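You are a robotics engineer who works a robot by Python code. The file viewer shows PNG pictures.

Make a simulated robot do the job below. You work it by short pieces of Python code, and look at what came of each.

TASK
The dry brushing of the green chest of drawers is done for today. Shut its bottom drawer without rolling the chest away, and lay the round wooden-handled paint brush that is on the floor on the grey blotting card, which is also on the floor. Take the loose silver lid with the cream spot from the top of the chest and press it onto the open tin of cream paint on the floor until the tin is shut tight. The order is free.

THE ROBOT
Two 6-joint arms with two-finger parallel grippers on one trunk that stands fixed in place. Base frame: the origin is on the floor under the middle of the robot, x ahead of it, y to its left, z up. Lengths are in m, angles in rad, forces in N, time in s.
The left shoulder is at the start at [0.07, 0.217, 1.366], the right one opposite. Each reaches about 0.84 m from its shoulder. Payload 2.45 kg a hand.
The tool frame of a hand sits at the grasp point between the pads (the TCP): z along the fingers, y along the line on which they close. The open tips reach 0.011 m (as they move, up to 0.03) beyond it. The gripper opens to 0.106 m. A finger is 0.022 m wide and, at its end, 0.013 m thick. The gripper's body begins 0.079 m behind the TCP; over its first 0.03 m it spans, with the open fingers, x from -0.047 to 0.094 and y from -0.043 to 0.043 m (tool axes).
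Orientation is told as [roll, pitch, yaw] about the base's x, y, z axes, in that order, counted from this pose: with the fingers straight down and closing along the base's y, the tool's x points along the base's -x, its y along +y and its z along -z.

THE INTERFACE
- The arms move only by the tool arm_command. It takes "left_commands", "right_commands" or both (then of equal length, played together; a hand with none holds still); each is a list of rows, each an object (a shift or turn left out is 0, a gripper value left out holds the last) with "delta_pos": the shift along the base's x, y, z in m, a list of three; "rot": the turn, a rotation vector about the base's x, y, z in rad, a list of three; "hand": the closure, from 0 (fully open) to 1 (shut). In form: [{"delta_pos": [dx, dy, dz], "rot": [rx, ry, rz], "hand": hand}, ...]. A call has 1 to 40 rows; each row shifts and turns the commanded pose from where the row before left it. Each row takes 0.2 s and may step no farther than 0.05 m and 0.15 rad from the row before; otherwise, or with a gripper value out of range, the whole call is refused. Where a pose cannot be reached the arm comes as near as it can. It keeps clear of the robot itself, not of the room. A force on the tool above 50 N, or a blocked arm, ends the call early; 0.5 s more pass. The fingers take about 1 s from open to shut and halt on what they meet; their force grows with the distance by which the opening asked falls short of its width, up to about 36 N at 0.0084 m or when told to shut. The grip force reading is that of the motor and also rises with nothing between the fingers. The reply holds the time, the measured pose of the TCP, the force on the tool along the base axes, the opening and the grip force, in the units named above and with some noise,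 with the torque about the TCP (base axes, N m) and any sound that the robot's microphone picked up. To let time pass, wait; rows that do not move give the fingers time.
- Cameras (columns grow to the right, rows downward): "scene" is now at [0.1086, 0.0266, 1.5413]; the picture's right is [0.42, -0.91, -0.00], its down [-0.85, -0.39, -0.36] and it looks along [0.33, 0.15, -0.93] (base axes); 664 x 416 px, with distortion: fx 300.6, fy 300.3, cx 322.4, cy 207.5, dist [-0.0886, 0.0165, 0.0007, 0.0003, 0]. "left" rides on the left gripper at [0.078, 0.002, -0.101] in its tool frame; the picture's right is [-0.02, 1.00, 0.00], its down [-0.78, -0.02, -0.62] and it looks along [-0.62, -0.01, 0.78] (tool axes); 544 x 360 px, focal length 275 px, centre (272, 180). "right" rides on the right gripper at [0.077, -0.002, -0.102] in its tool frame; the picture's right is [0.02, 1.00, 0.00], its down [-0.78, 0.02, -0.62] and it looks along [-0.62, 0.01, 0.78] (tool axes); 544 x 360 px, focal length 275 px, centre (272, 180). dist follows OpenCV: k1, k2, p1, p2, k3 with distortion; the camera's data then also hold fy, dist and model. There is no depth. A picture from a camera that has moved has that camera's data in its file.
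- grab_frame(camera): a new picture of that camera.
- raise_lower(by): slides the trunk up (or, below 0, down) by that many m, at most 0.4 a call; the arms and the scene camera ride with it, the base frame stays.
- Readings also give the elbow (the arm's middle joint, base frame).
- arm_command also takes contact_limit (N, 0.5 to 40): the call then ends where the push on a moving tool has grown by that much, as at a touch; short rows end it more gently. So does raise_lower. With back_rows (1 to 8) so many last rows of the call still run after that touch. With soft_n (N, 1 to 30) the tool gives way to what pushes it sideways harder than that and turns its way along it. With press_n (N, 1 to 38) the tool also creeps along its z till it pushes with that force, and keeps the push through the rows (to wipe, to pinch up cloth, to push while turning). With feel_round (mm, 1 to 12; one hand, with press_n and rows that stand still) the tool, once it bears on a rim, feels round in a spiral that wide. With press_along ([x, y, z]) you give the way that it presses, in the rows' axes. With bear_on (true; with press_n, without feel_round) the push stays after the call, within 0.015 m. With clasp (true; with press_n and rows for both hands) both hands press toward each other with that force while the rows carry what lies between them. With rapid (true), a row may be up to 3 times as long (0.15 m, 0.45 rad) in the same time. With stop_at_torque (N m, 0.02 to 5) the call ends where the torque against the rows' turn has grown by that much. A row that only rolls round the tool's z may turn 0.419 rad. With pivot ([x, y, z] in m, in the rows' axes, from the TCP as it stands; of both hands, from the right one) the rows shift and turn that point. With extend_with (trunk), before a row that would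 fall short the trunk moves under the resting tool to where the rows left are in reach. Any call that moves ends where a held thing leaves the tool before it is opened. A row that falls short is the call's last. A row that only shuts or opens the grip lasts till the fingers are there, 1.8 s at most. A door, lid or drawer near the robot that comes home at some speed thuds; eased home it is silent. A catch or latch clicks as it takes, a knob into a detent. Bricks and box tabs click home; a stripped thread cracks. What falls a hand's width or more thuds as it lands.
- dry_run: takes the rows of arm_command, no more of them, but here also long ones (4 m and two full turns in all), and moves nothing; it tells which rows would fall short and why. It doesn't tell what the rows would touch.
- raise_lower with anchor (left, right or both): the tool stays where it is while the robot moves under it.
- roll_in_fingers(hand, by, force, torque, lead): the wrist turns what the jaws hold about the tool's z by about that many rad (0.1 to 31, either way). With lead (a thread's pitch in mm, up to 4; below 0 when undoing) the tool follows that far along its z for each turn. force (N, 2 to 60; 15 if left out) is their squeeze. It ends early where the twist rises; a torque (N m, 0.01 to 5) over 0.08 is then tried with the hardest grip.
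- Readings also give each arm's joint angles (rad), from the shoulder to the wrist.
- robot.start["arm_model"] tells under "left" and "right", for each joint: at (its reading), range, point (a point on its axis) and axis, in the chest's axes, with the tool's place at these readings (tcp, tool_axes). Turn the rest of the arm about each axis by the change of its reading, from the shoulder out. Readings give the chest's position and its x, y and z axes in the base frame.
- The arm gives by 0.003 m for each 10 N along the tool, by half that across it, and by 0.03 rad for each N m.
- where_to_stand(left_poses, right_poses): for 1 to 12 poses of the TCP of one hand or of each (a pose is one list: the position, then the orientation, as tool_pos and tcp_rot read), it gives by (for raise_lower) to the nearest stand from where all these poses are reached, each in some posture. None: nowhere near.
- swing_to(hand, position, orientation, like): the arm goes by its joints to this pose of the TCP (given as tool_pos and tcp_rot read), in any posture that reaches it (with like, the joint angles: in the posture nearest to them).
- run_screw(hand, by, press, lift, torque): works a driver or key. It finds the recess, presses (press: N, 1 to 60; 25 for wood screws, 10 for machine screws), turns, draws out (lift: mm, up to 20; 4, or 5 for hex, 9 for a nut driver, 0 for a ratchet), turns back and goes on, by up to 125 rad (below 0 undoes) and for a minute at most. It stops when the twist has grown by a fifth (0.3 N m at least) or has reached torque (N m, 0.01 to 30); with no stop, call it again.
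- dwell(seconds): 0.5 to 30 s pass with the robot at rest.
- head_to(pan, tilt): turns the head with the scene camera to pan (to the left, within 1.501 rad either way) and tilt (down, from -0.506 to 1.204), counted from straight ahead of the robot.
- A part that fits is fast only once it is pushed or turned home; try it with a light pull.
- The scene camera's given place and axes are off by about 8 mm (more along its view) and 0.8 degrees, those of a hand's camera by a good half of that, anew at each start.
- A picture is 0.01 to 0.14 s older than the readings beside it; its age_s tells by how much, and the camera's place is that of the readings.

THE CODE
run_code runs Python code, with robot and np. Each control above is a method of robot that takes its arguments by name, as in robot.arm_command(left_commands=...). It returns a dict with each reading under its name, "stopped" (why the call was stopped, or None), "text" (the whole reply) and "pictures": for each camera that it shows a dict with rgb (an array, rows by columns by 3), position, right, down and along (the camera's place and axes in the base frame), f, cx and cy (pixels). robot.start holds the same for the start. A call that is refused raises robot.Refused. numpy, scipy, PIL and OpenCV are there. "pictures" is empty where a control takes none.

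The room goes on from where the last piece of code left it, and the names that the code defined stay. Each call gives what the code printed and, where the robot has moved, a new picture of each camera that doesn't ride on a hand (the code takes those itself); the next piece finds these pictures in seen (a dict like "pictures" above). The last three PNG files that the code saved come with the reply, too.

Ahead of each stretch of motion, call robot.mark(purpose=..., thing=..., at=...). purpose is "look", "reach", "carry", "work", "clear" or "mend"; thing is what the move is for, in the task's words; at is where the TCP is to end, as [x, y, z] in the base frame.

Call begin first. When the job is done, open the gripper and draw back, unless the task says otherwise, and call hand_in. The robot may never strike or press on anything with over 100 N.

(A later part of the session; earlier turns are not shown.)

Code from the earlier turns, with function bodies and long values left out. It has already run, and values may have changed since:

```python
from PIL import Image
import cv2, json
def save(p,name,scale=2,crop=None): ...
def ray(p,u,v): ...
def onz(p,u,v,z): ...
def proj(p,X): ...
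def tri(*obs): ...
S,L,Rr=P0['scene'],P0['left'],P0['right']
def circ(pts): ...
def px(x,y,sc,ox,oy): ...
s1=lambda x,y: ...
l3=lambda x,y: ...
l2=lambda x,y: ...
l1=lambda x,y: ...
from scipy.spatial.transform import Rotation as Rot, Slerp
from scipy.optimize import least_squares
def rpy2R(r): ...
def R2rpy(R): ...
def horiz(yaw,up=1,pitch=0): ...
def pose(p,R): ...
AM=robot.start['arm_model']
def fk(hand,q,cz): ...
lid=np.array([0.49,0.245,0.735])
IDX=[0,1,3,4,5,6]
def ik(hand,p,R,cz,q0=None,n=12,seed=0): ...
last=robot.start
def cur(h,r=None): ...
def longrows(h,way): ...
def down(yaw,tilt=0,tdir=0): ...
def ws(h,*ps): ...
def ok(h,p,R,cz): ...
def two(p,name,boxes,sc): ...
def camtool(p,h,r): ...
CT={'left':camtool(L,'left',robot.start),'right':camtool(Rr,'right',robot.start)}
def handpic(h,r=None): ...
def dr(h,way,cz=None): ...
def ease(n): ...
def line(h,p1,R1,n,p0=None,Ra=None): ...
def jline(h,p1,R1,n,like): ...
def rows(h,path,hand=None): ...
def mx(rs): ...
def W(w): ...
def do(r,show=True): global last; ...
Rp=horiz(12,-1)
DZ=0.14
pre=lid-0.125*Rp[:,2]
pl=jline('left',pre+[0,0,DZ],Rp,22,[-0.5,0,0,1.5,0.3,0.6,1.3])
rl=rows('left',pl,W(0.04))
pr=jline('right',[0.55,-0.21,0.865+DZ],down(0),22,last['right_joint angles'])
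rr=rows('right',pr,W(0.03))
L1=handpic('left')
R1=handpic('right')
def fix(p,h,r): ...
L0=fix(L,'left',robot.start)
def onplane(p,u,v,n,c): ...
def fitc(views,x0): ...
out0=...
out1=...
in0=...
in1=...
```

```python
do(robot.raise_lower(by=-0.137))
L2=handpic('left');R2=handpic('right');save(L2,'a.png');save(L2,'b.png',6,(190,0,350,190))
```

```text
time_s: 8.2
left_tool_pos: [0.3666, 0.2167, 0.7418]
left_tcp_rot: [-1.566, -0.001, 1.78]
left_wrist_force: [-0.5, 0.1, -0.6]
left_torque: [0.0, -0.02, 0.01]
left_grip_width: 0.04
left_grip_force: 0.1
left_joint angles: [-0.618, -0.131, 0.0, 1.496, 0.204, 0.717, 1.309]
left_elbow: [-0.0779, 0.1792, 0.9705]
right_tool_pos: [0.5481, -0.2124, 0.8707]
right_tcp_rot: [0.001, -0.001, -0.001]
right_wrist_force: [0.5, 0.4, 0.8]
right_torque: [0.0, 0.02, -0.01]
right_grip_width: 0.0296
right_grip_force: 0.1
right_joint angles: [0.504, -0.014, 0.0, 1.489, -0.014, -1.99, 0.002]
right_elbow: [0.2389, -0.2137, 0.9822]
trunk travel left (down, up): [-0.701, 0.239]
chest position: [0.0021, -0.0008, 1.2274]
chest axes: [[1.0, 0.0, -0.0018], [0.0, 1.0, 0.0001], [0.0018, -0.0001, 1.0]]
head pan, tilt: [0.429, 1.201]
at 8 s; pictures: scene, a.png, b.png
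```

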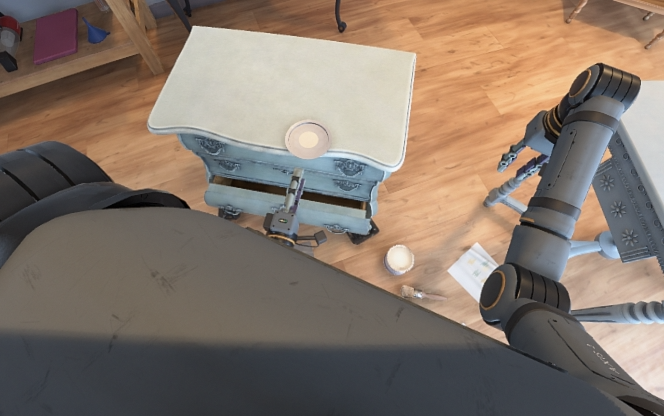

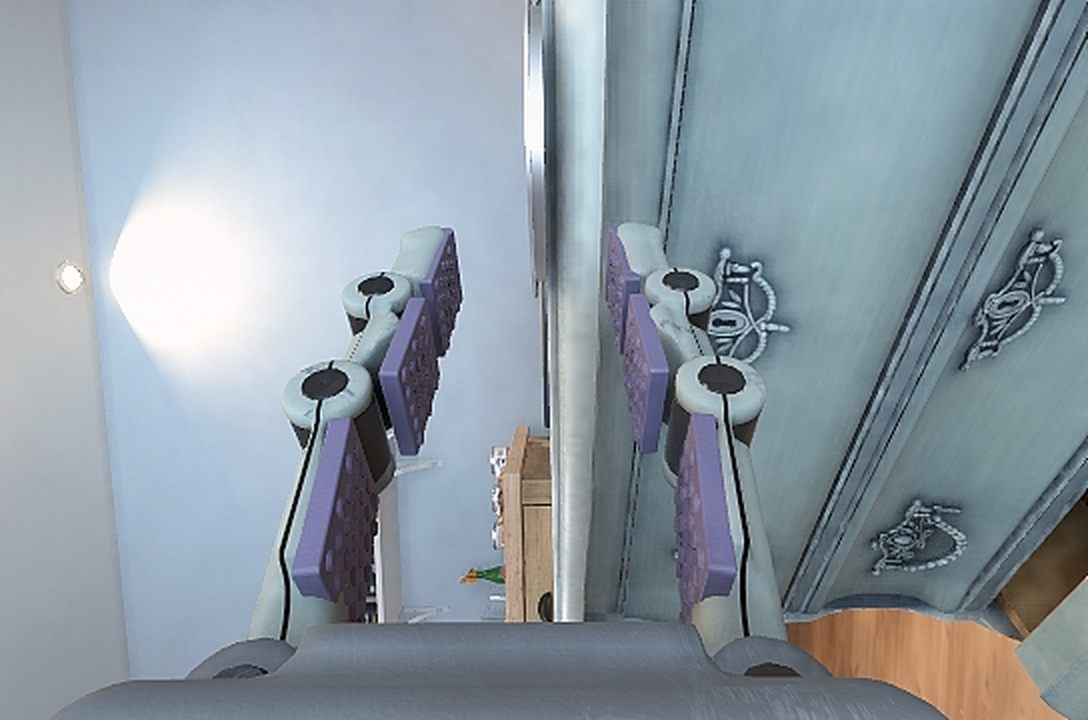

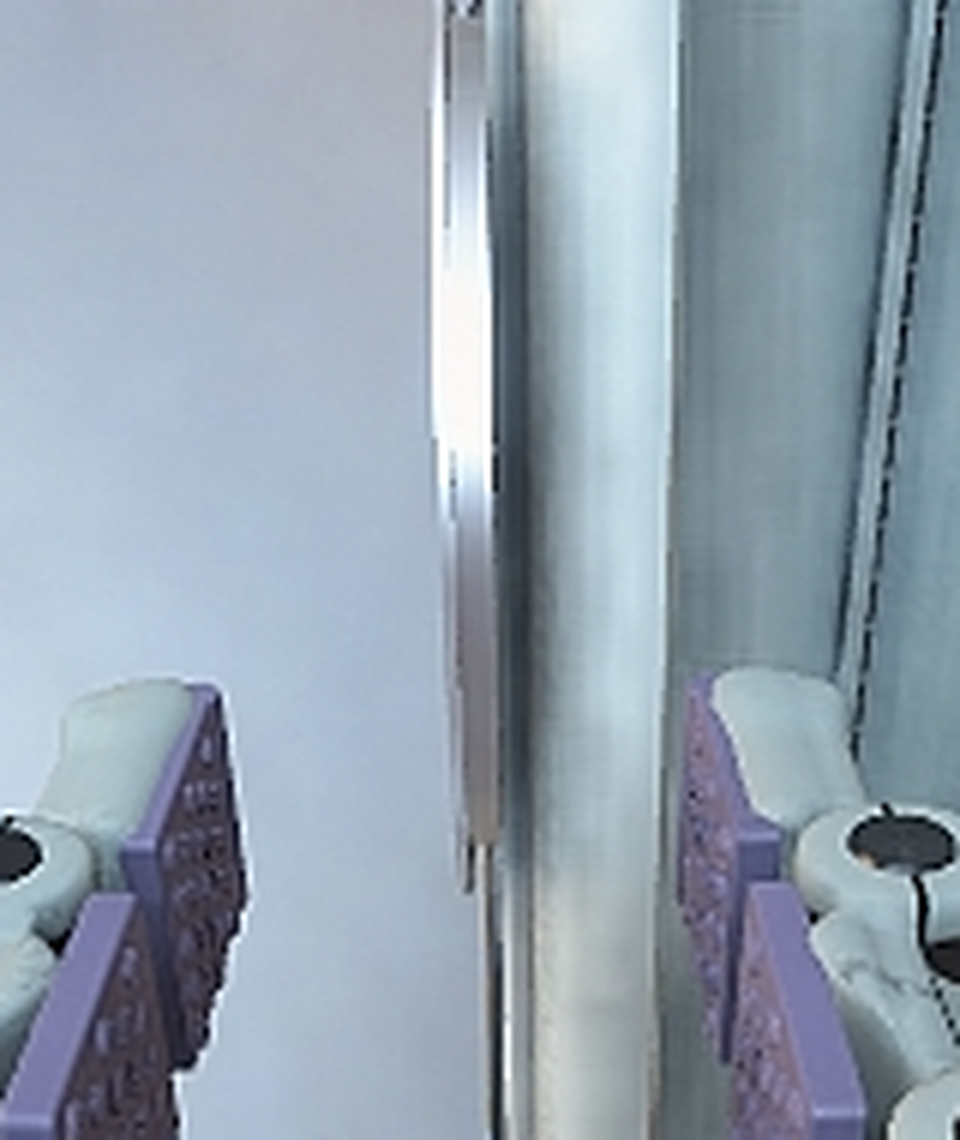

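```python
S2=seen['scene']
def oncyl(p,u,v,c,r):
    o,d=ray(p,u,v);a=d[:2]@d[:2];b=(o[:2]-c)@d[:2];cc=(o[:2]-c)@(o[:2]-c)-r*r
    D=b*b-a*cc;t=(-b-np.sqrt(max(D,0)))/a;X=o+t*d;return X,np.linalg.norm(X[:2]-c)
c=np.array([0.4953,0.2493]);b2=lambda x,y:px(x,y,6,190,0)
print('top',oncyl(L2,*b2(430,300),c,0.0603));print('fl bottom',oncyl(L2,*b2(444,150),c,0.0603));print('plug bottom',oncyl(L2,*b2(494,300),c,0.053))
print('tangent fl',oncyl(L2,*b2(468,893),c,0.01),'plug',oncyl(L2,*b2(485,845),c,0.01))
print('nose top/bottom',oncyl(L2,*b2(528,300),c,0.053),oncyl(L2,*b2(676,300),c,0.053))
n=np.array([np.cos(np.radians(22)),np.sin(np.radians(22))])
for z in (0.728,0.724,0.72):
    e=[onz(L0,*px(x,y,9,160,90),z) for x,y in [(0,440),(130,398),(635,152),(800,100),(1000,35)]]
    print(z,np.array(e)[:,:2].round(4).tolist(),[(c-p[:2])@n for p in e])
for z in (0.741,0.743): print(circ([onz(L0,u,v,z) for u,v in out0])[:2],circ([onz(L1,u,v,z) for u,v in out1])[:2])
print([onz(L1,*px(x,y,7,380,0),0.7165) for x,y in [(965,0),(800,530),(690,830),(600,1090)]])
save(S2,'a.png',8,(250,105,360,215))
print(proj(S2,[[0.4953,0.2493,0.743],L2['t']+0.03*L2['R'][:,2]+[0,0,0.026]]))
```

```text
top (array([0.4533, 0.2061, 0.7443]), np.float64(0.060300000000000006))
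fl bottom (array([0.4662, 0.1965, 0.7426]), np.float64(0.06030000000000008))
plug bottom (array([0.4603, 0.2095, 0.7376]), np.float64(0.053000000000000054))
tangent fl (array([0.4542, 0.2921, 0.7431]), np.float64(0.05930579530548635)) plug (array([0.46  , 0.2881, 0.7405]), np.float64(0.052464857116501264))
nose top/bottom (array([0.4602, 0.2096, 0.734 ]), np.float64(0.053000000000000186)) (array([0.46  , 0.2098, 0.7179]), np.float64(0.05300000000000008))
0.728 [[0.4846, 0.171], [0.4783, 0.1912], [0.4434, 0.2664], [0.4368, 0.2886], [0.4287, 0.3147]] [np.float64(0.03923682898149977), np.float64(0.03755153148558516), np.float64(0.04169910162480575), np.float64(0.03953487836283949), np.float64(0.03722460094796553)]
0.724 [[0.4868, 0.1691], [0.4805, 0.1895], [0.4451, 0.2657], [0.4384, 0.2882], [0.4303, 0.3146]] [np.float64(0.03787059279141352), np.float64(0.036163488860316284), np.float64(0.04036472532232309), np.float64(0.03817249869929014), np.float64(0.03583232809652289)]
0.72 [[0.4891, 0.1672], [0.4826, 0.1879], [0.4469, 0.265], [0.4401, 0.2878], [0.4318, 0.3146]] [np.float64(0.036504356601327316), np.float64(0.034775446235047414), np.float64(0.03903034901984039), np.float64(0.03681011903574072), np.float64(0.034440055245080176)]
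(array([0.496 , 0.2497]), np.float64(0.06015707066442424)) (array([0.4996, 0.2503]), np.float64(0.06165037640790594))
(array([0.4947, 0.2502]), np.float64(0.05975079289459559)) (array([0.4963, 0.2484]), np.float64(0.0607206527187731))
[array([0.4803, 0.191 , 0.7165]), array([0.4615, 0.2323, 0.7165]), array([0.4508, 0.2616, 0.7165]), array([0.4394, 0.2904, 0.7165])]
[[306.1685 139.2153]
 [297.5316 169.0269]]
at 8 s; pictures: a.png
```

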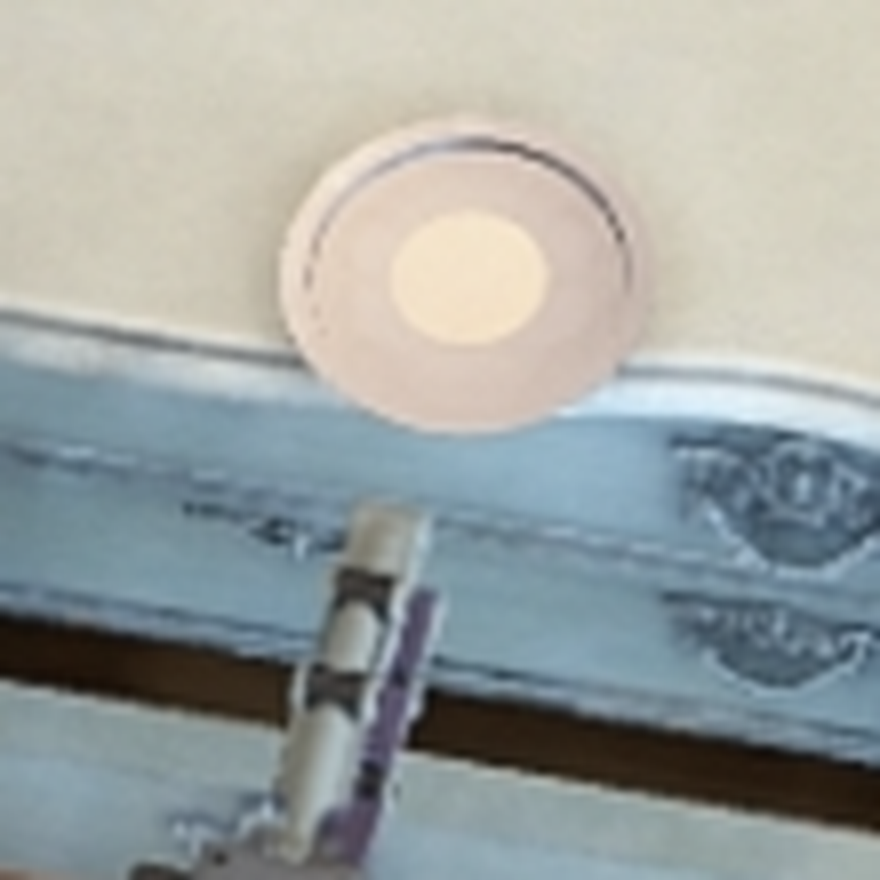

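```python
lid=np.array([0.4945,0.2495,0.741]);Rp=horiz(13,-1)
g=lid-0.0765*Rp[:,2]
rl=rows('left',line('left',g,Rp,8),W(0.026))
print(robot.dry_run(left_commands=rl)['text'])
robot.mark(purpose='reach',thing='silver lid with the cream spot',at=[float(v) for v in g])
do(robot.arm_command(left_commands=rl,contact_limit=4))
L3=handpic('left');save(L3,'a.png',5,(190,0,350,200));print(g)
S3=robot.grab_frame(camera='scene')['pictures']['scene'];save(S3,'b.png',8,(250,105,360,215))
```

```text
every row is in reach
time_s: 10.9
left_tool_pos: [0.4192, 0.2304, 0.7391]
left_tcp_rot: [-1.575, -0.004, 1.799]
left_wrist_force: [-2.1, -0.8, -0.4]
left_torque: [0.0, 0.05, 0.04]
left_grip_width: 0.026
left_grip_force: 0.0
left_joint angles: [-0.473, -0.091, 0.0, 1.421, 0.302, 0.667, 1.246]
left_elbow: [-0.0392, 0.1893, 0.9482]
right_tool_pos: [0.548, -0.2124, 0.8702]
right_tcp_rot: [0.001, -0.001, -0.001]
right_wrist_force: [-0.4, 0.5, 0.8]
right_torque: [0.0, 0.01, 0.0]
right_grip_width: 0.0296
right_grip_force: 0.1
right_joint angles: [0.504, -0.014, 0.0, 1.489, -0.014, -1.99, 0.002]
right_elbow: [0.2392, -0.2129, 0.981]
left joints allow a turn about the tool's z of: [4.189, -1.745]
trunk travel left (down, up): [-0.701, 0.239]
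chest position: [0.0022, -0.0008, 1.2274]
chest axes: [[1.0, 0.0, -0.0019], [0.0, 1.0, 0.0001], [0.0019, -0.0001, 1.0]]
head pan, tilt: [0.429, 1.201]
[0.42   0.2323 0.741 ]
at 11 s; pictures: scene, a.png, b.png
```

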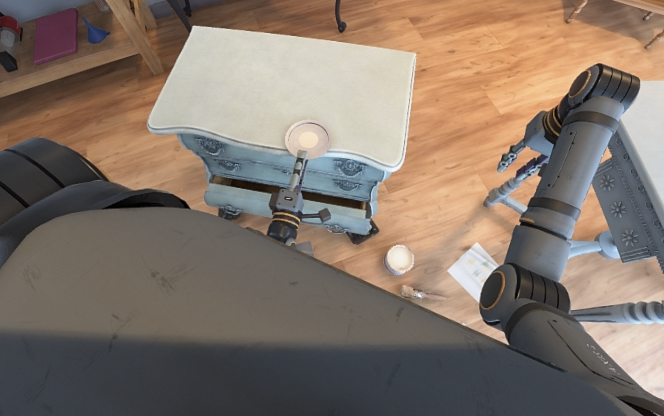

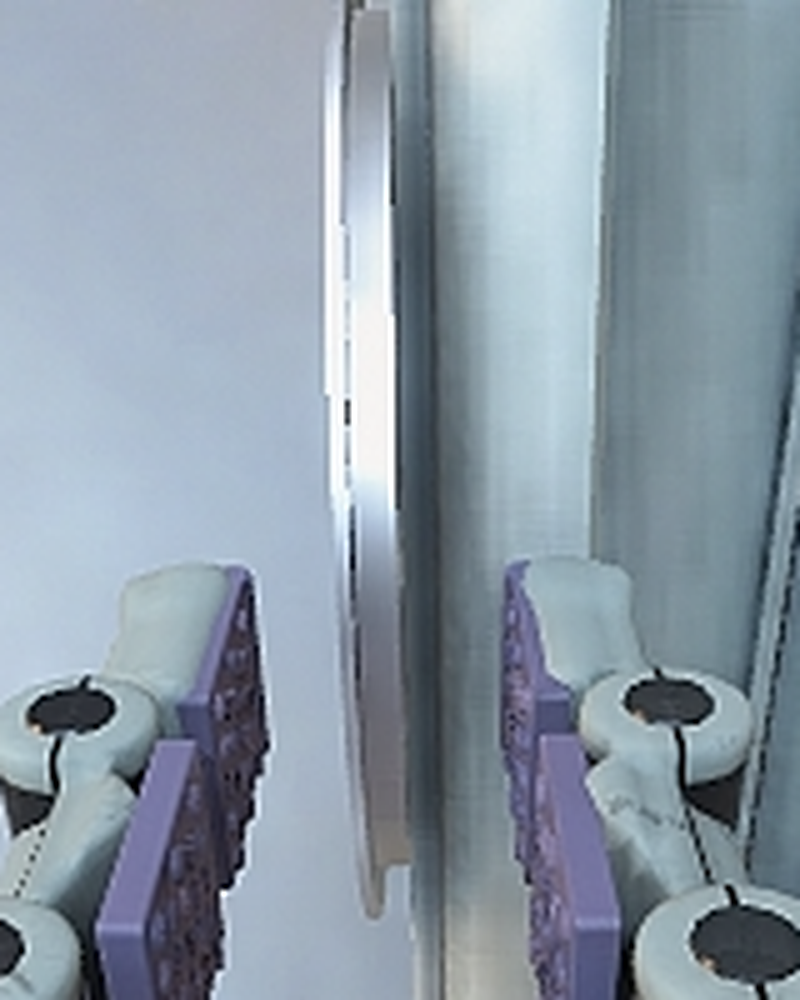

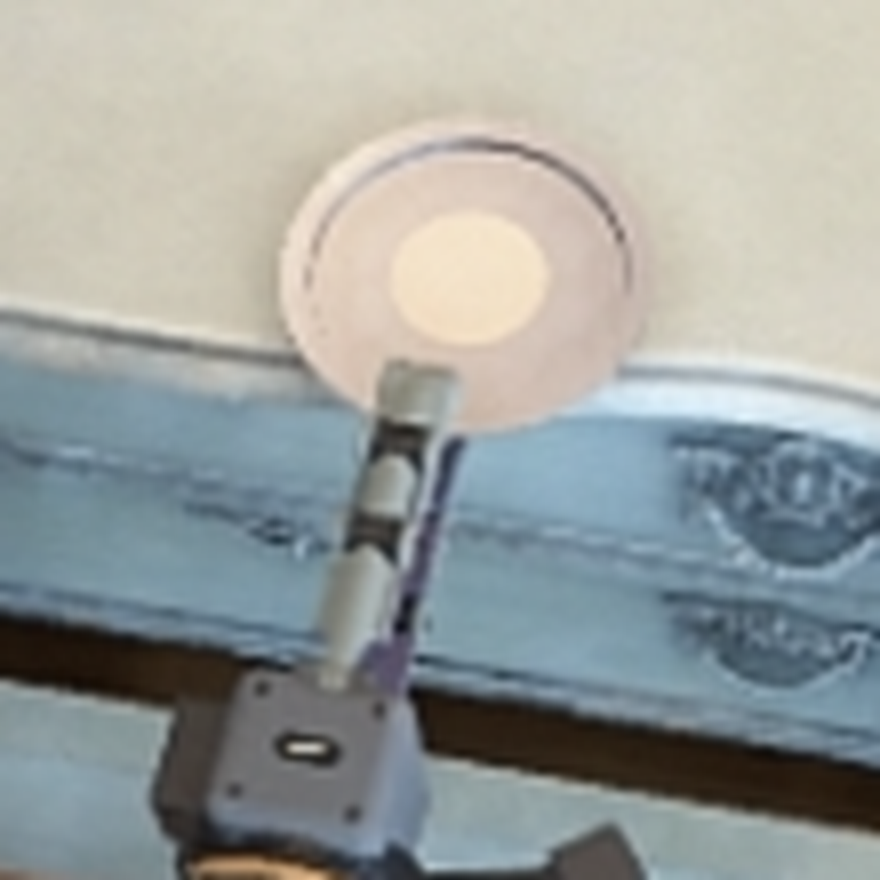

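```python
def tangent_center(c,uv1,uv2,r):
    o,d1=ray(c,*uv1);_,d2=ray(c,*uv2);a=d1[[0,2]]/np.linalg.norm(d1[[0,2]]);b=d2[[0,2]]/np.linalg.norm(d2[[0,2]])
    m=(a+b)/np.linalg.norm(a+b);h=np.arccos(a@m);return o[[0,2]]+m*r/np.sin(h)
print(tangent_center(CT['left'],px(375,10,5,190,0),px(395,865,5,190,0),0.0525))
robot.mark(purpose='reach',thing='silver lid with the cream spot',at=[float(v) for v in g])
do(robot.arm_command(left_commands=[{'delta_pos':[-0.001,0,0.0006],'hand':W(0.014)},{'hand':1.0},{},{}]),False)
print(last['left_grip_width'],last['left_grip_force'],last['left_wrist_force'],last['left_tool_pos'])
if last['left_grip_width']>0.001:
    robot.mark(purpose='carry',thing='silver lid with the cream spot',at=[0.52,-0.05,0.82])
    p,R=cur('left')
    do(robot.arm_command(left_commands=rows('left',line('left',p+[-0.005,0,0.07],R,7))))
L4=handpic('left');save(L4,'a.png',5,(190,0,350,200))
S4=robot.grab_frame(camera='scene')['pictures']['scene'];save(S4,'b.png',8,(240,90,350,200))
```

```text
[0.0013 0.0782]
0.0062 35.9 [1.3, -1.2, 3.2] [0.4188, 0.2308, 0.7414]
time_s: 14.1
left_tool_pos: [0.4142, 0.2328, 0.8115]
left_tcp_rot: [-1.579, 0.004, 1.799]
left_wrist_force: [-0.4, -0.5, -0.4]
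left_torque: [0.01, 0.01, 0.06]
left_grip_width: 0.0062
left_grip_force: 35.0
left_joint angles: [-0.625, -0.126, 0.0, 1.763, 0.332, 0.485, 1.173]
left_elbow: [-0.0784, 0.1768, 0.9717]
right_tool_pos: [0.5486, -0.2121, 0.8692]
right_tcp_rot: [0.001, -0.001, -0.001]
right_wrist_force: [0.2, -0.7, -0.5]
right_torque: [0.0, 0.06, 0.0]
right_grip_width: 0.0296
right_grip_force: 0.1
right_joint angles: [0.503, -0.014, 0.0, 1.491, -0.014, -1.99, 0.002]
right_elbow: [0.2367, -0.2137, 0.9809]
left joints allow a turn about the tool's z of: [4.189, -1.745]
trunk travel left (down, up): [-0.701, 0.239]
chest position: [0.0024, -0.0007, 1.2274]
chest axes: [[1.0, 0.0, -0.002], [0.0, 1.0, 0.0], [0.002, 0.0, 1.0]]
head pan, tilt: [0.429, 1.201]
at 14 s; pictures: scene, a.png, b.png
```

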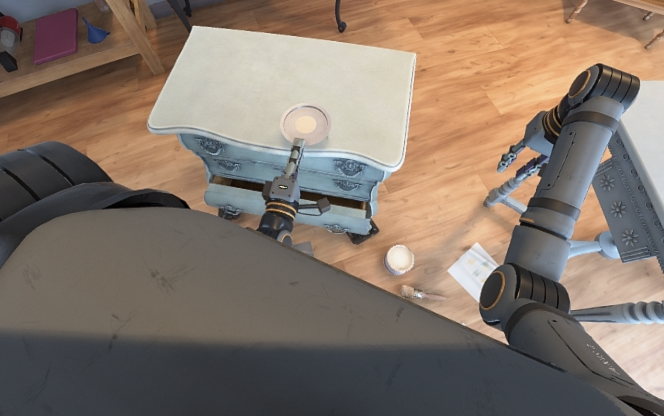

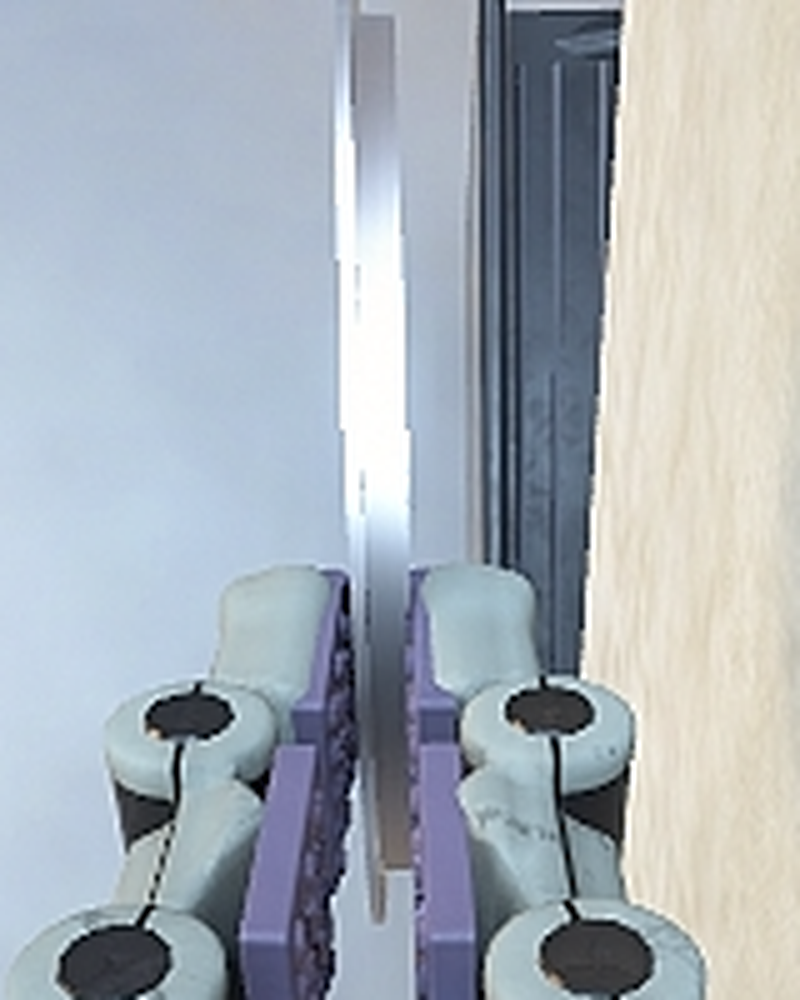

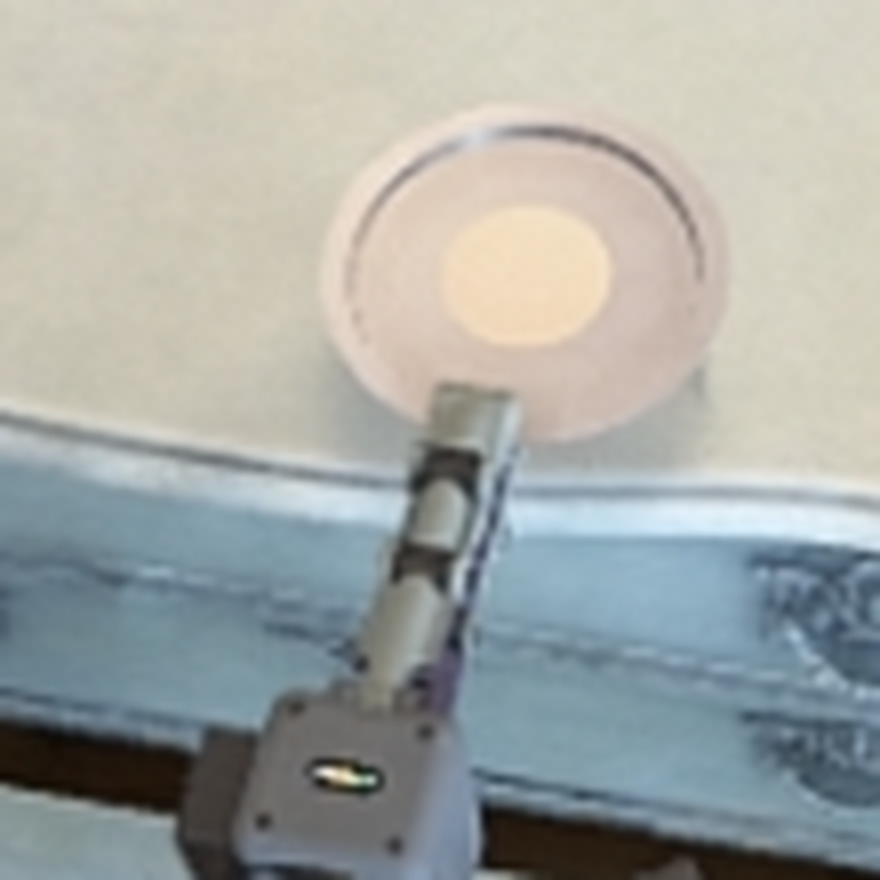

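```python
Rh=horiz(-90,-1);H=np.array([0.52,-0.045,0.822])
pl=jline('left',H,Rh,22,[0.45,-0.07,0,0.77,1.52,-1.52,-0.34])
for p,R in pl: print(p,p+0.0785*R[:,2],p-0.217*R[:,2],np.degrees(np.arccos(-R[2,1])).round(1))
rl=rows('left',pl);print(mx(rl),robot.dry_run(left_commands=rl)['text'])
# level path with the same wrist track
p0,Ra=cur('left');w0=p0-0.217*Ra[:,2];w1=H-0.217*Rh[:,2]
pl2=[];q=np.array(last['left_joint angles'])
for s in ease(22):
    R=horiz(13-103*s,-1);w=w0+(w1-w0)*s+np.array([0,0.03,0.02])*np.sin(np.pi*s);pl2.append((w+0.217*R[:,2],R))
    e,q=ik('left',pl2[-1][0],R,1.2274,q0=q)[0];print(pl2[-1][0]+0.0785*R[:,2],round(e,3),q.round(2))
rl2=rows('left',pl2);print(mx(rl2),robot.dry_run(left_commands=rl2)['text'])
```

```text
left ik 0.0 [ 0.5  -0.08  0.    0.64  1.52 -1.51 -0.43]
[0.4203 0.2302 0.7995] [0.4969 0.2473 0.797 ] [0.2086 0.1831 0.8065] 1.9
[0.4284 0.226  0.7835] [0.505  0.2419 0.7767] [0.2167 0.1822 0.8022] 5.1
[0.4379 0.2197 0.7644] [0.5142 0.2337 0.7524] [0.2269 0.1812 0.7973] 8.9
[0.4482 0.2109 0.7432] [0.5239 0.2221 0.7255] [0.2391 0.18   0.792 ] 13.2
[0.4589 0.1991 0.7211] [0.5334 0.2065 0.6974] [0.2531 0.1787 0.7867] 17.8
[0.4695 0.1843 0.6996] [0.5421 0.1867 0.6699] [0.2687 0.1774 0.7817] 22.4
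[0.4795 0.1663 0.6799] [0.5496 0.1628 0.6446] [0.2858 0.1761 0.7773] 26.8
[0.4886 0.1457 0.6633] [0.5554 0.1351 0.6233] [0.3041 0.1749 0.7737] 30.6
[0.4967 0.1229 0.651 ] [0.5594 0.1045 0.6075] [0.3234 0.1738 0.7712] 33.7
[0.5035 0.0987 0.6439] [0.5615 0.0719 0.5983] [0.3432 0.1728 0.77  ] 35.7
[0.509  0.0742 0.6424] [0.5618 0.0389 0.5963] [0.3633 0.1719 0.7701] 36.7
[0.5134 0.0504 0.6468] [0.5604 0.0067 0.6017] [0.3833 0.1713 0.7715] 36.3
[0.5166 0.0282 0.6566] [ 0.5577 -0.0234  0.614 ] [0.403  0.1708 0.7743] 34.8
[0.5189 0.0085 0.6712] [ 0.554  -0.0501  0.6325] [0.4219 0.1705 0.7782] 32.2
[ 0.5204 -0.0081  0.6896] [ 0.5495 -0.0727  0.6558] [0.4399 0.1704 0.7832] 28.6
[ 0.5212 -0.0214  0.7106] [ 0.5446 -0.0907  0.6823] [0.4566 0.1704 0.7889] 24.4
[ 0.5216 -0.0313  0.7329] [ 0.5396 -0.1043  0.7104] [0.4718 0.1706 0.7951] 19.8
[ 0.5215 -0.038   0.7552] [ 0.5347 -0.1136  0.7384] [0.4853 0.1708 0.8015] 15.0
[ 0.5213 -0.0422  0.7762] [ 0.53   -0.1194  0.7648] [0.497  0.1711 0.8077] 10.4
[ 0.5209 -0.0443  0.795 ] [ 0.5259 -0.1223  0.7883] [0.5068 0.1715 0.8134] 6.2
[ 0.5204 -0.045   0.8105] [ 0.5225 -0.1234  0.8076] [0.5145 0.1718 0.8183] 2.7
code21:4: RuntimeWarning: invalid value encountered in arccos
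  for p,R in pl: print(p,p+0.0785*R[:,2],p-0.217*R[:,2],np.degrees(np.arccos(-R[2,1])).round(1))
[ 0.52  -0.045  0.822] [ 0.52   -0.1235  0.822 ] [0.52  0.172 0.822] nan
(np.float64(0.028467179650023062), np.float64(0.13756522733601378)) every row is in reach
[0.4992 0.2415 0.8112] 0.0 [-0.61 -0.12  0.    1.76  0.29  0.45  1.21]
[0.5102 0.2295 0.8132] 0.0 [-0.59 -0.11  0.    1.76  0.2   0.41  1.29]
[0.5229 0.2144 0.8157] 0.0 [-0.56 -0.1   0.    1.75  0.08  0.38  1.41]
[0.5365 0.1965 0.8186] 0.0 [-0.52 -0.09  0.    1.75 -0.09  0.35  1.59]
[0.55   0.176  0.8217] 0.0 [-0.48 -0.07  0.    1.73 -0.32  0.33  1.81]
[0.5626 0.1534 0.8248] 0.0 [-0.44 -0.06  0.    1.72 -0.58  0.34  2.07]
[0.5736 0.1289 0.8279] 0.0 [-0.39 -0.05  0.    1.69 -0.83  0.37  2.32]
[0.5824 0.1032 0.8307] 0.0 [-0.34 -0.04  0.    1.66 -1.03  0.43  2.52]
[0.5887 0.0767 0.833 ] 0.0 [-0.28 -0.03  0.    1.63 -1.18  0.51  2.66]
[0.5921 0.0501 0.8348] 0.0 [-0.22 -0.03  0.    1.58 -1.28  0.6   2.76]
[0.5927 0.0239 0.8359] 0.0 [-0.16 -0.03  0.    1.53 -1.35  0.7   2.82]
[ 0.5906 -0.0012  0.8362] 0.0 [-0.1  -0.03  0.    1.47 -1.4   0.8   2.86]
[ 0.5861 -0.0247  0.8359] 0.0 [-0.04 -0.03  0.    1.4  -1.44  0.9   2.88]
[ 0.5796 -0.0459  0.835 ] 0.01 [ 0.01 -0.05  0.    1.36 -1.49  0.96  2.9 ]
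[ 0.5718 -0.0647  0.8336] 0.037 [ 0.02 -0.1   0.    1.35 -1.56  0.96  2.91]
[ 0.563  -0.0807  0.8318] 0.062 [ 0.04 -0.14  0.    1.31 -1.61  0.96  2.91]
[ 0.554  -0.0938  0.8299] 0.085 [ 0.07 -0.17  0.    1.26 -1.65  0.96  2.89]
[ 0.5453 -0.1041  0.8279] 0.106 [ 0.1  -0.2   0.    1.2  -1.68  0.96  2.86]
[ 0.5371 -0.1119  0.826 ] 0.123 [ 0.14 -0.22  0.    1.14 -1.7   0.96  2.84]
[ 0.53   -0.1175  0.8244] 0.138 [ 0.18 -0.24  0.    1.07 -1.72  0.96  2.82]
[ 0.5242 -0.1212  0.823 ] 0.15 [ 0.21 -0.25  0.    1.01 -1.73  0.96  2.79]
[ 0.52   -0.1235  0.822 ] 0.159 [ 0.25 -0.25  0.    0.96 -1.74  0.96  2.77]
(np.float64(0.02157311512624163), np.float64(0.10805043603631323)) left hand would fall short: row 15, 16, 17, 18, 19, 20, 21 (row 15: joint 5 at its end (1 is at the shoulder); short by 0.014 m and 0.122 rad; another posture of the arm reaches the last pose; with extend_with the robot looks for a place from which the rows are in reach)
at 14 s; pictures: scene
```

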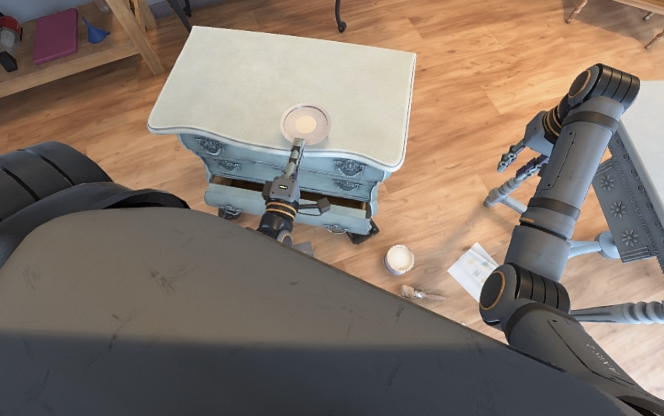

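```python
def optpath(h,p1,R1,n,like,cost,nb=4,wv=1.0):
    cz=last['chest position'][2];q0=np.array(last[h+'_joint angles']);p0,Ra=cur(h)
    e,q1=ik(h,np.array(p1),R1,cz,q0=like)[0];print(h,'ik',round(e,4),q1.round(2))
    def Q(x,s):
        q=q0+(q1-q0)*s;q=q.copy();q[IDX]+=np.sin(np.pi*s*np.arange(1,nb+1))@x.reshape(nb,6);return q
    ss=np.linspace(0,1,17)[1:-1];rg=np.array(AM[h]['range'])
    def f(x):
        o=[(wv*x.reshape(nb,6)*(np.arange(1,nb+1)**1.5)[:,None]*np.array([1,1,1,.4,.5,.3])).ravel()]
        for s in ss:
            q=Q(x,s);p,R,pts=fk(h,q,cz);o.append(cost(s,q,p,R,pts))
            o.append(30*(np.maximum(0,q-rg[:,1]+0.03)+np.maximum(0,rg[:,0]+0.03-q))[IDX])
        return np.concatenate(o)
    x=least_squares(f,np.zeros(nb*6),max_nfev=25).x
    a,B,_=fk(h,q0,cz);a1,B1,_=fk(h,q1,cz);out=[];qs=[]
    r0=Rot.from_matrix(Ra@B.T).as_rotvec();r1=Rot.from_matrix(R1@B1.T).as_rotvec()
    for s in ease(n):
        q=Q(x,s);p,R,_=fk(h,q,cz);qs.append(q)
        out.append((p+(1-s)*(p0-a)+s*(np.array(p1)-a1),Rot.from_rotvec((1-s)*r0+s*r1).as_matrix()@R))
    return out,qs
def cost(s,q,p,R,pts):
    l=p+0.12*R[:,2]
    return np.array([60*max(0,0.812-l[2]),40*max(0,l[2]-0.825-0.1*max(0,0.75-s)),1.0*R[0,1],1.0*R[1,1],20*max(0,-0.11-q[1])])
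pl,qs=optpath('left',H,Rh,24,[0.45,-0.07,0,0.77,1.52,-1.52,-0.34],cost)
for (p,R),q in zip(pl,qs): print(p+0.0785*R[:,2],p-0.217*R[:,2],np.degrees(np.arccos(min(1,-R[2,1]))).round(1),q.round(2))
rl=rows('left',pl);print(mx(rl),robot.dry_run(left_commands=rl)['text'])
```

```text
left ik 0.0 [ 0.5  -0.08  0.    0.64  1.52 -1.51 -0.43]
[0.5019 0.2534 0.814 ] [0.2145 0.1846 0.8118] 0.4 [-0.59 -0.12  0.    1.76  0.37  0.47  1.13]
[0.5172 0.2565 0.817 ] [0.2303 0.1858 0.8152] 0.3 [-0.55 -0.12  0.    1.75  0.43  0.44  1.07]
[0.5361 0.2592 0.8212] [0.2495 0.1873 0.8201] 0.1 [-0.5  -0.11  0.    1.73  0.5   0.41  1.01]
[0.5582 0.2605 0.8267] [0.2715 0.1887 0.8268] 0.0 [-0.44 -0.1   0.    1.72  0.58  0.37  0.92]
[0.5829 0.2591 0.8333] [0.2957 0.1898 0.8353] 0.4 [-0.38 -0.1   0.    1.7   0.67  0.33  0.83]
[0.6095 0.2538 0.8405] [0.321  0.1903 0.8453] 0.9 [-0.31 -0.09  0.    1.68  0.77  0.27  0.73]
[0.637  0.2431 0.8477] [0.3464 0.1899 0.8562] 1.6 [-0.23 -0.09  0.    1.65  0.88  0.21  0.62]
[0.6638 0.2255 0.8538] [0.3709 0.1885 0.8668] 2.5 [-0.16 -0.09  0.    1.62  0.99  0.14  0.5 ]
[0.6883 0.2004 0.8579] [0.3937 0.1862 0.8759] 3.5 [-0.09 -0.09  0.    1.58  1.1   0.05  0.39]
[0.7083 0.168  0.8594] [0.414  0.1833 0.882 ] 4.4 [-0.02 -0.1   0.    1.53  1.2  -0.05  0.27]
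[0.7216 0.1298 0.858 ] [0.4316 0.18   0.8841] 5.1 [ 0.04 -0.1   0.    1.47  1.31 -0.16  0.15]
[0.7269 0.0887 0.8541] [0.4462 0.1768 0.8818] 5.4 [ 0.09 -0.11  0.    1.4   1.4  -0.29  0.05]
[0.7239 0.0476 0.8486] [0.4581 0.1739 0.8759] 5.3 [ 0.14 -0.11  0.    1.33  1.47 -0.42 -0.04]
[0.7135 0.0091 0.8423] [0.4678 0.1713 0.8675] 4.9 [ 0.18 -0.11  0.    1.25  1.53 -0.55 -0.12]
[ 0.6973 -0.0251  0.8362] [0.4758 0.1692 0.8582] 4.3 [ 0.22 -0.11  0.    1.16  1.58 -0.68 -0.19]
[ 0.6771 -0.0542  0.8308] [0.4827 0.1676 0.8491] 3.6 [ 0.26 -0.1   0.    1.08  1.6  -0.81 -0.24]
[ 0.6545 -0.0778  0.8264] [0.489  0.1666 0.8412] 2.9 [ 0.3  -0.1   0.    1.01  1.61 -0.93 -0.29]
[ 0.6308 -0.096   0.823 ] [0.495  0.1662 0.835 ] 2.3 [ 0.34 -0.1   0.    0.93  1.6  -1.05 -0.32]
[ 0.6071 -0.109   0.8208] [0.5007 0.1665 0.8303] 1.8 [ 0.37 -0.09  0.    0.86  1.59 -1.15 -0.35]
[ 0.5845 -0.1174  0.8195] [0.506  0.1674 0.827 ] 1.4 [ 0.41 -0.09  0.    0.8   1.58 -1.25 -0.37]
[ 0.5638 -0.1221  0.8193] [0.5107 0.1685 0.8248] 1.1 [ 0.44 -0.09  0.    0.75  1.56 -1.33 -0.39]
[ 0.5458 -0.124   0.8198] [0.5146 0.1698 0.8234] 0.7 [ 0.47 -0.08  0.    0.7   1.55 -1.41 -0.41]
[ 0.531  -0.1242  0.8208] [0.5177 0.171  0.8225] 0.3 [ 0.49 -0.08  0.    0.67  1.53 -1.46 -0.42]
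[ 0.52   -0.1235  0.822 ] [0.52  0.172 0.822] 0.0 [ 0.5  -0.08  0.    0.64  1.52 -1.51 -0.43]
(np.float64(0.03227662731584124), np.float64(0.14013026891220046)) every row is in reach
at 14 s; pictures: scene
```

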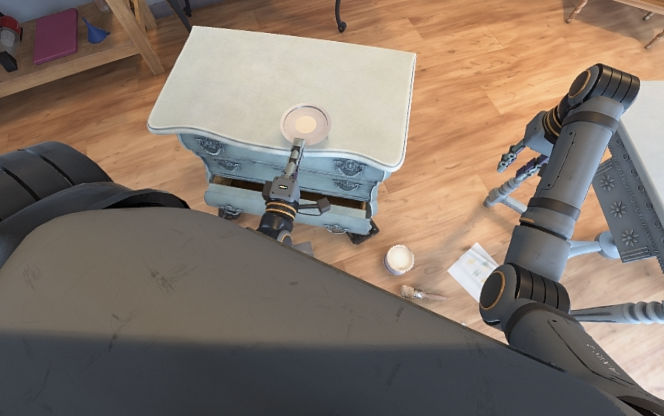

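```python
robot.mark(purpose='carry',thing='silver lid with the cream spot',at=[float(v) for v in H])
do(robot.arm_command(left_commands=rl))
L5=handpic('left');R5=handpic('right');save(L5,'a.png');save(R5,'b.png')
```

```text
time_s: 19.3
left_tool_pos: [0.5193, -0.0469, 0.8191]
left_tcp_rot: [-1.564, -0.003, 0.003]
left_wrist_force: [0.0, 0.6, 0.6]
left_torque: [0.0, 0.01, 0.04]
left_grip_width: 0.0062
left_grip_force: 34.9
left_joint angles: [0.485, -0.08, 0.0, 0.668, 1.517, -1.501, -0.421]
left_elbow: [0.2345, 0.1938, 0.9798]
right_tool_pos: [0.5486, -0.2122, 0.8691]
right_tcp_rot: [0.001, -0.001, -0.001]
right_wrist_force: [0.0, -0.6, 0.4]
right_torque: [-0.02, 0.01, 0.05]
right_grip_width: 0.0296
right_grip_force: 0.1
right_joint angles: [0.499, -0.014, 0.0, 1.499, -0.014, -1.993, 0.002]
right_elbow: [0.2384, -0.2138, 0.9816]
left joints allow a turn about the tool's z of: [2.443, -3.316]
trunk travel left (down, up): [-0.701, 0.239]
chest position: [0.0038, 0.0005, 1.2283]
chest axes: [[1.0, 0.0, -0.0033], [0.0, 1.0, 0.0002], [0.0033, -0.0002, 1.0]]
head pan, tilt: [0.429, 1.201]
at 19 s; pictures: scene, a.png, b.png
```

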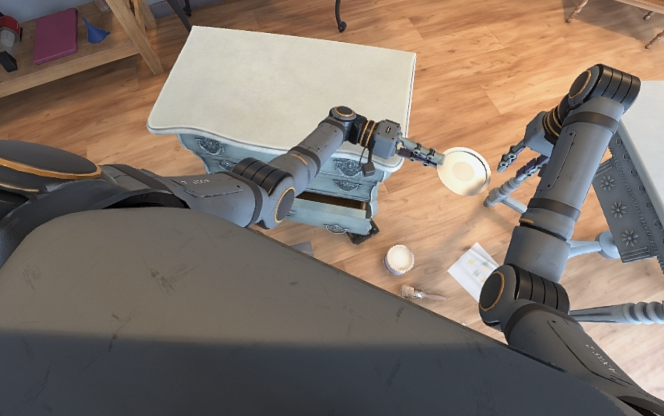

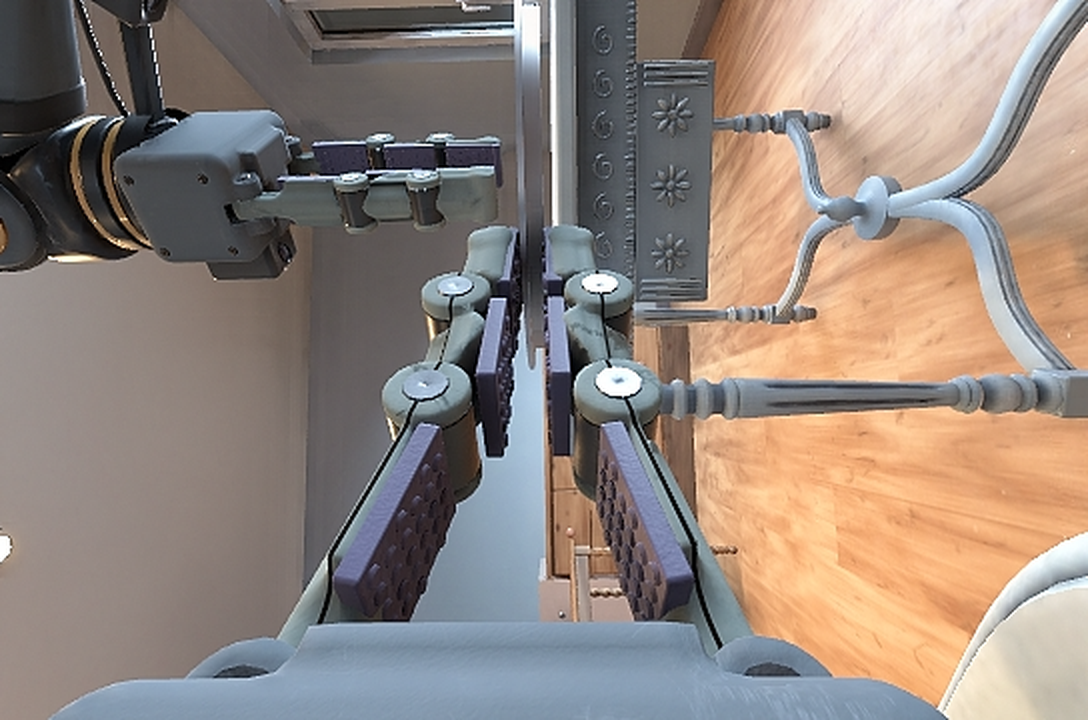

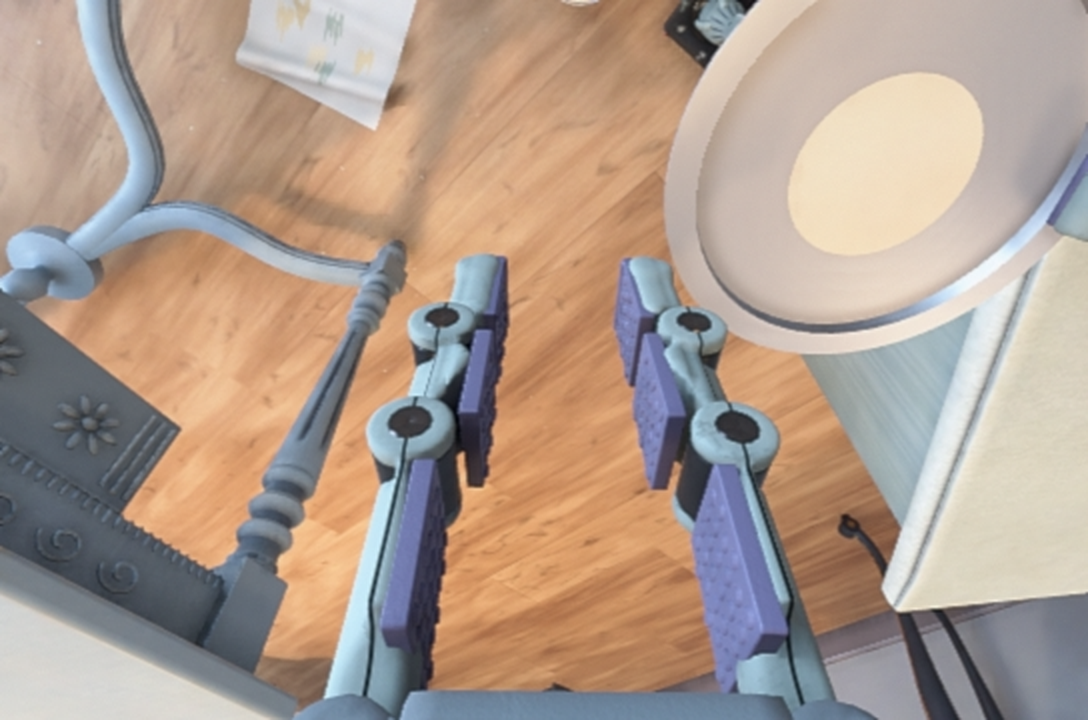

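```python
def edge_refine(p,c,r,n=72,span=3,R=np.eye(3),mask=None):
    # colour-gradient search across a projected circle; returns pixel points
    from scipy.ndimage import map_coordinates
    im=np.asarray(p['rgb']).astype(float);Hh,Ww=im.shape[:2];out=[]
    for a in np.linspace(0,2*np.pi,n,endpoint=False):
        e=R@np.array([np.cos(a),np.sin(a),0]);t=R@np.array([-np.sin(a),np.cos(a),0])
        u0,u1=proj(p,[c+r*e,c+r*e+1e-3*t]);d=u1-u0;nn=np.array([-d[1],d[0]])/np.linalg.norm(d)
        if not(4<u0[0]<Ww-5 and 4<u0[1]<Hh-5) or (mask and mask(*u0)): continue
        s=np.arange(-span-1,span+1.01,0.25);P=u0+s[:,None]*nn
        v=np.stack([map_coordinates(im[...,k],[P[:,1],P[:,0]],order=1) for k in range(3)],1)
        gq=np.linalg.norm(v[8:]-v[:-8],axis=1);k=gq.argmax()
        if gq[k]>10 and 0<k<len(gq)-1: out.append(tuple(P[k+4]))
    return out
def overlay(p,name,sc,crop,curves=(),pts=()):
    im=np.asarray(Image.fromarray(np.asarray(p['rgb']).astype(np.uint8)).crop(crop).resize((int((crop[2]-crop[0])*sc),int((crop[3]-crop[1])*sc)),Image.BICUBIC)).copy()
    T=lambda u:(int(round((u[0]+.5-crop[0])*sc)),int(round((u[1]+.5-crop[1])*sc)))
    for X,col in curves:
        for u in proj(p,X): cv2.circle(im,T(u),1,col,-1)
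    for u in pts: cv2.circle(im,T(u),2,(255,0,0),-1)
    Image.fromarray(im).save(name)
def ring(c,r,n=120):
    a=np.linspace(0,2*np.pi,n);return np.array(c)+r*np.c_[np.cos(a),np.sin(a),0*a]
h2=lambda pts:[px(x,y,2,0,0) for x,y in pts]
o5=h2([(757,0),(700,75),(665,190),(678,275),(750,342),(830,354),(920,335),(1000,290)])
for z in (0.820,0.8225,0.825): print(z,circ([onz(R5,u,v,z) for u,v in o5]))
cc,r,_=circ([onz(R5,u,v,0.8225) for u,v in o5])
pts=edge_refine(R5,np.r_[cc,0.8225],r,mask=lambda u,v:u<370 and v>125)
for z in (0.820,0.8225,0.825): print(z,circ([onz(R5,u,v,z) for u,v in pts])[:2])
i5=h2([(795,0),(735,75),(697,200),(720,280),(780,324),(840,333),(930,310),(1010,262)])
print('inner',circ([onz(R5,u,v,0.8225) for u,v in i5]))
tl,Rl=cur('left');print('by left arm',tl+Rl@np.array([0.001,-0.0034,0.0785]))
overlay(R5,'a.png',4,(290,0,544,200),pts=pts)
save(L5,'b.png',10,(200,50,290,130))
```

```text
0.82 (array([ 0.5227, -0.1239]), np.float64(0.060883758963645375), array([ 0.0001,  0.0003, -0.0004, -0.0001,  0.0001,  0.0001,  0.0005,
       -0.0005]))
0.8225 (array([ 0.5218, -0.1255]), np.float64(0.05985750274261467), array([ 0.0001,  0.0003, -0.0004, -0.0001,  0.0001,  0.0001,  0.0005,
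       -0.0005]))
0.825 (array([ 0.5209, -0.1271]), np.float64(0.05883124652158484), array([ 0.0001,  0.0003, -0.0004, -0.0001,  0.0001,  0.0001,  0.0005,
       -0.0005]))
0.82 (array([ 0.5227, -0.1235]), np.float64(0.06097437652717274))
0.8225 (array([ 0.5218, -0.1251]), np.float64(0.059946592857116905))
0.825 (array([ 0.5209, -0.1267]), np.float64(0.05891880918706703))
inner (array([ 0.5195, -0.1241]), np.float64(0.052843807228906615), array([ 0.0004,  0.    , -0.0005, -0.0003,  0.0002,  0.0007, -0.0001,
       -0.0004]))
by left arm [ 0.5185 -0.1254  0.822 ]
at 19 s; pictures: a.png, b.png
```

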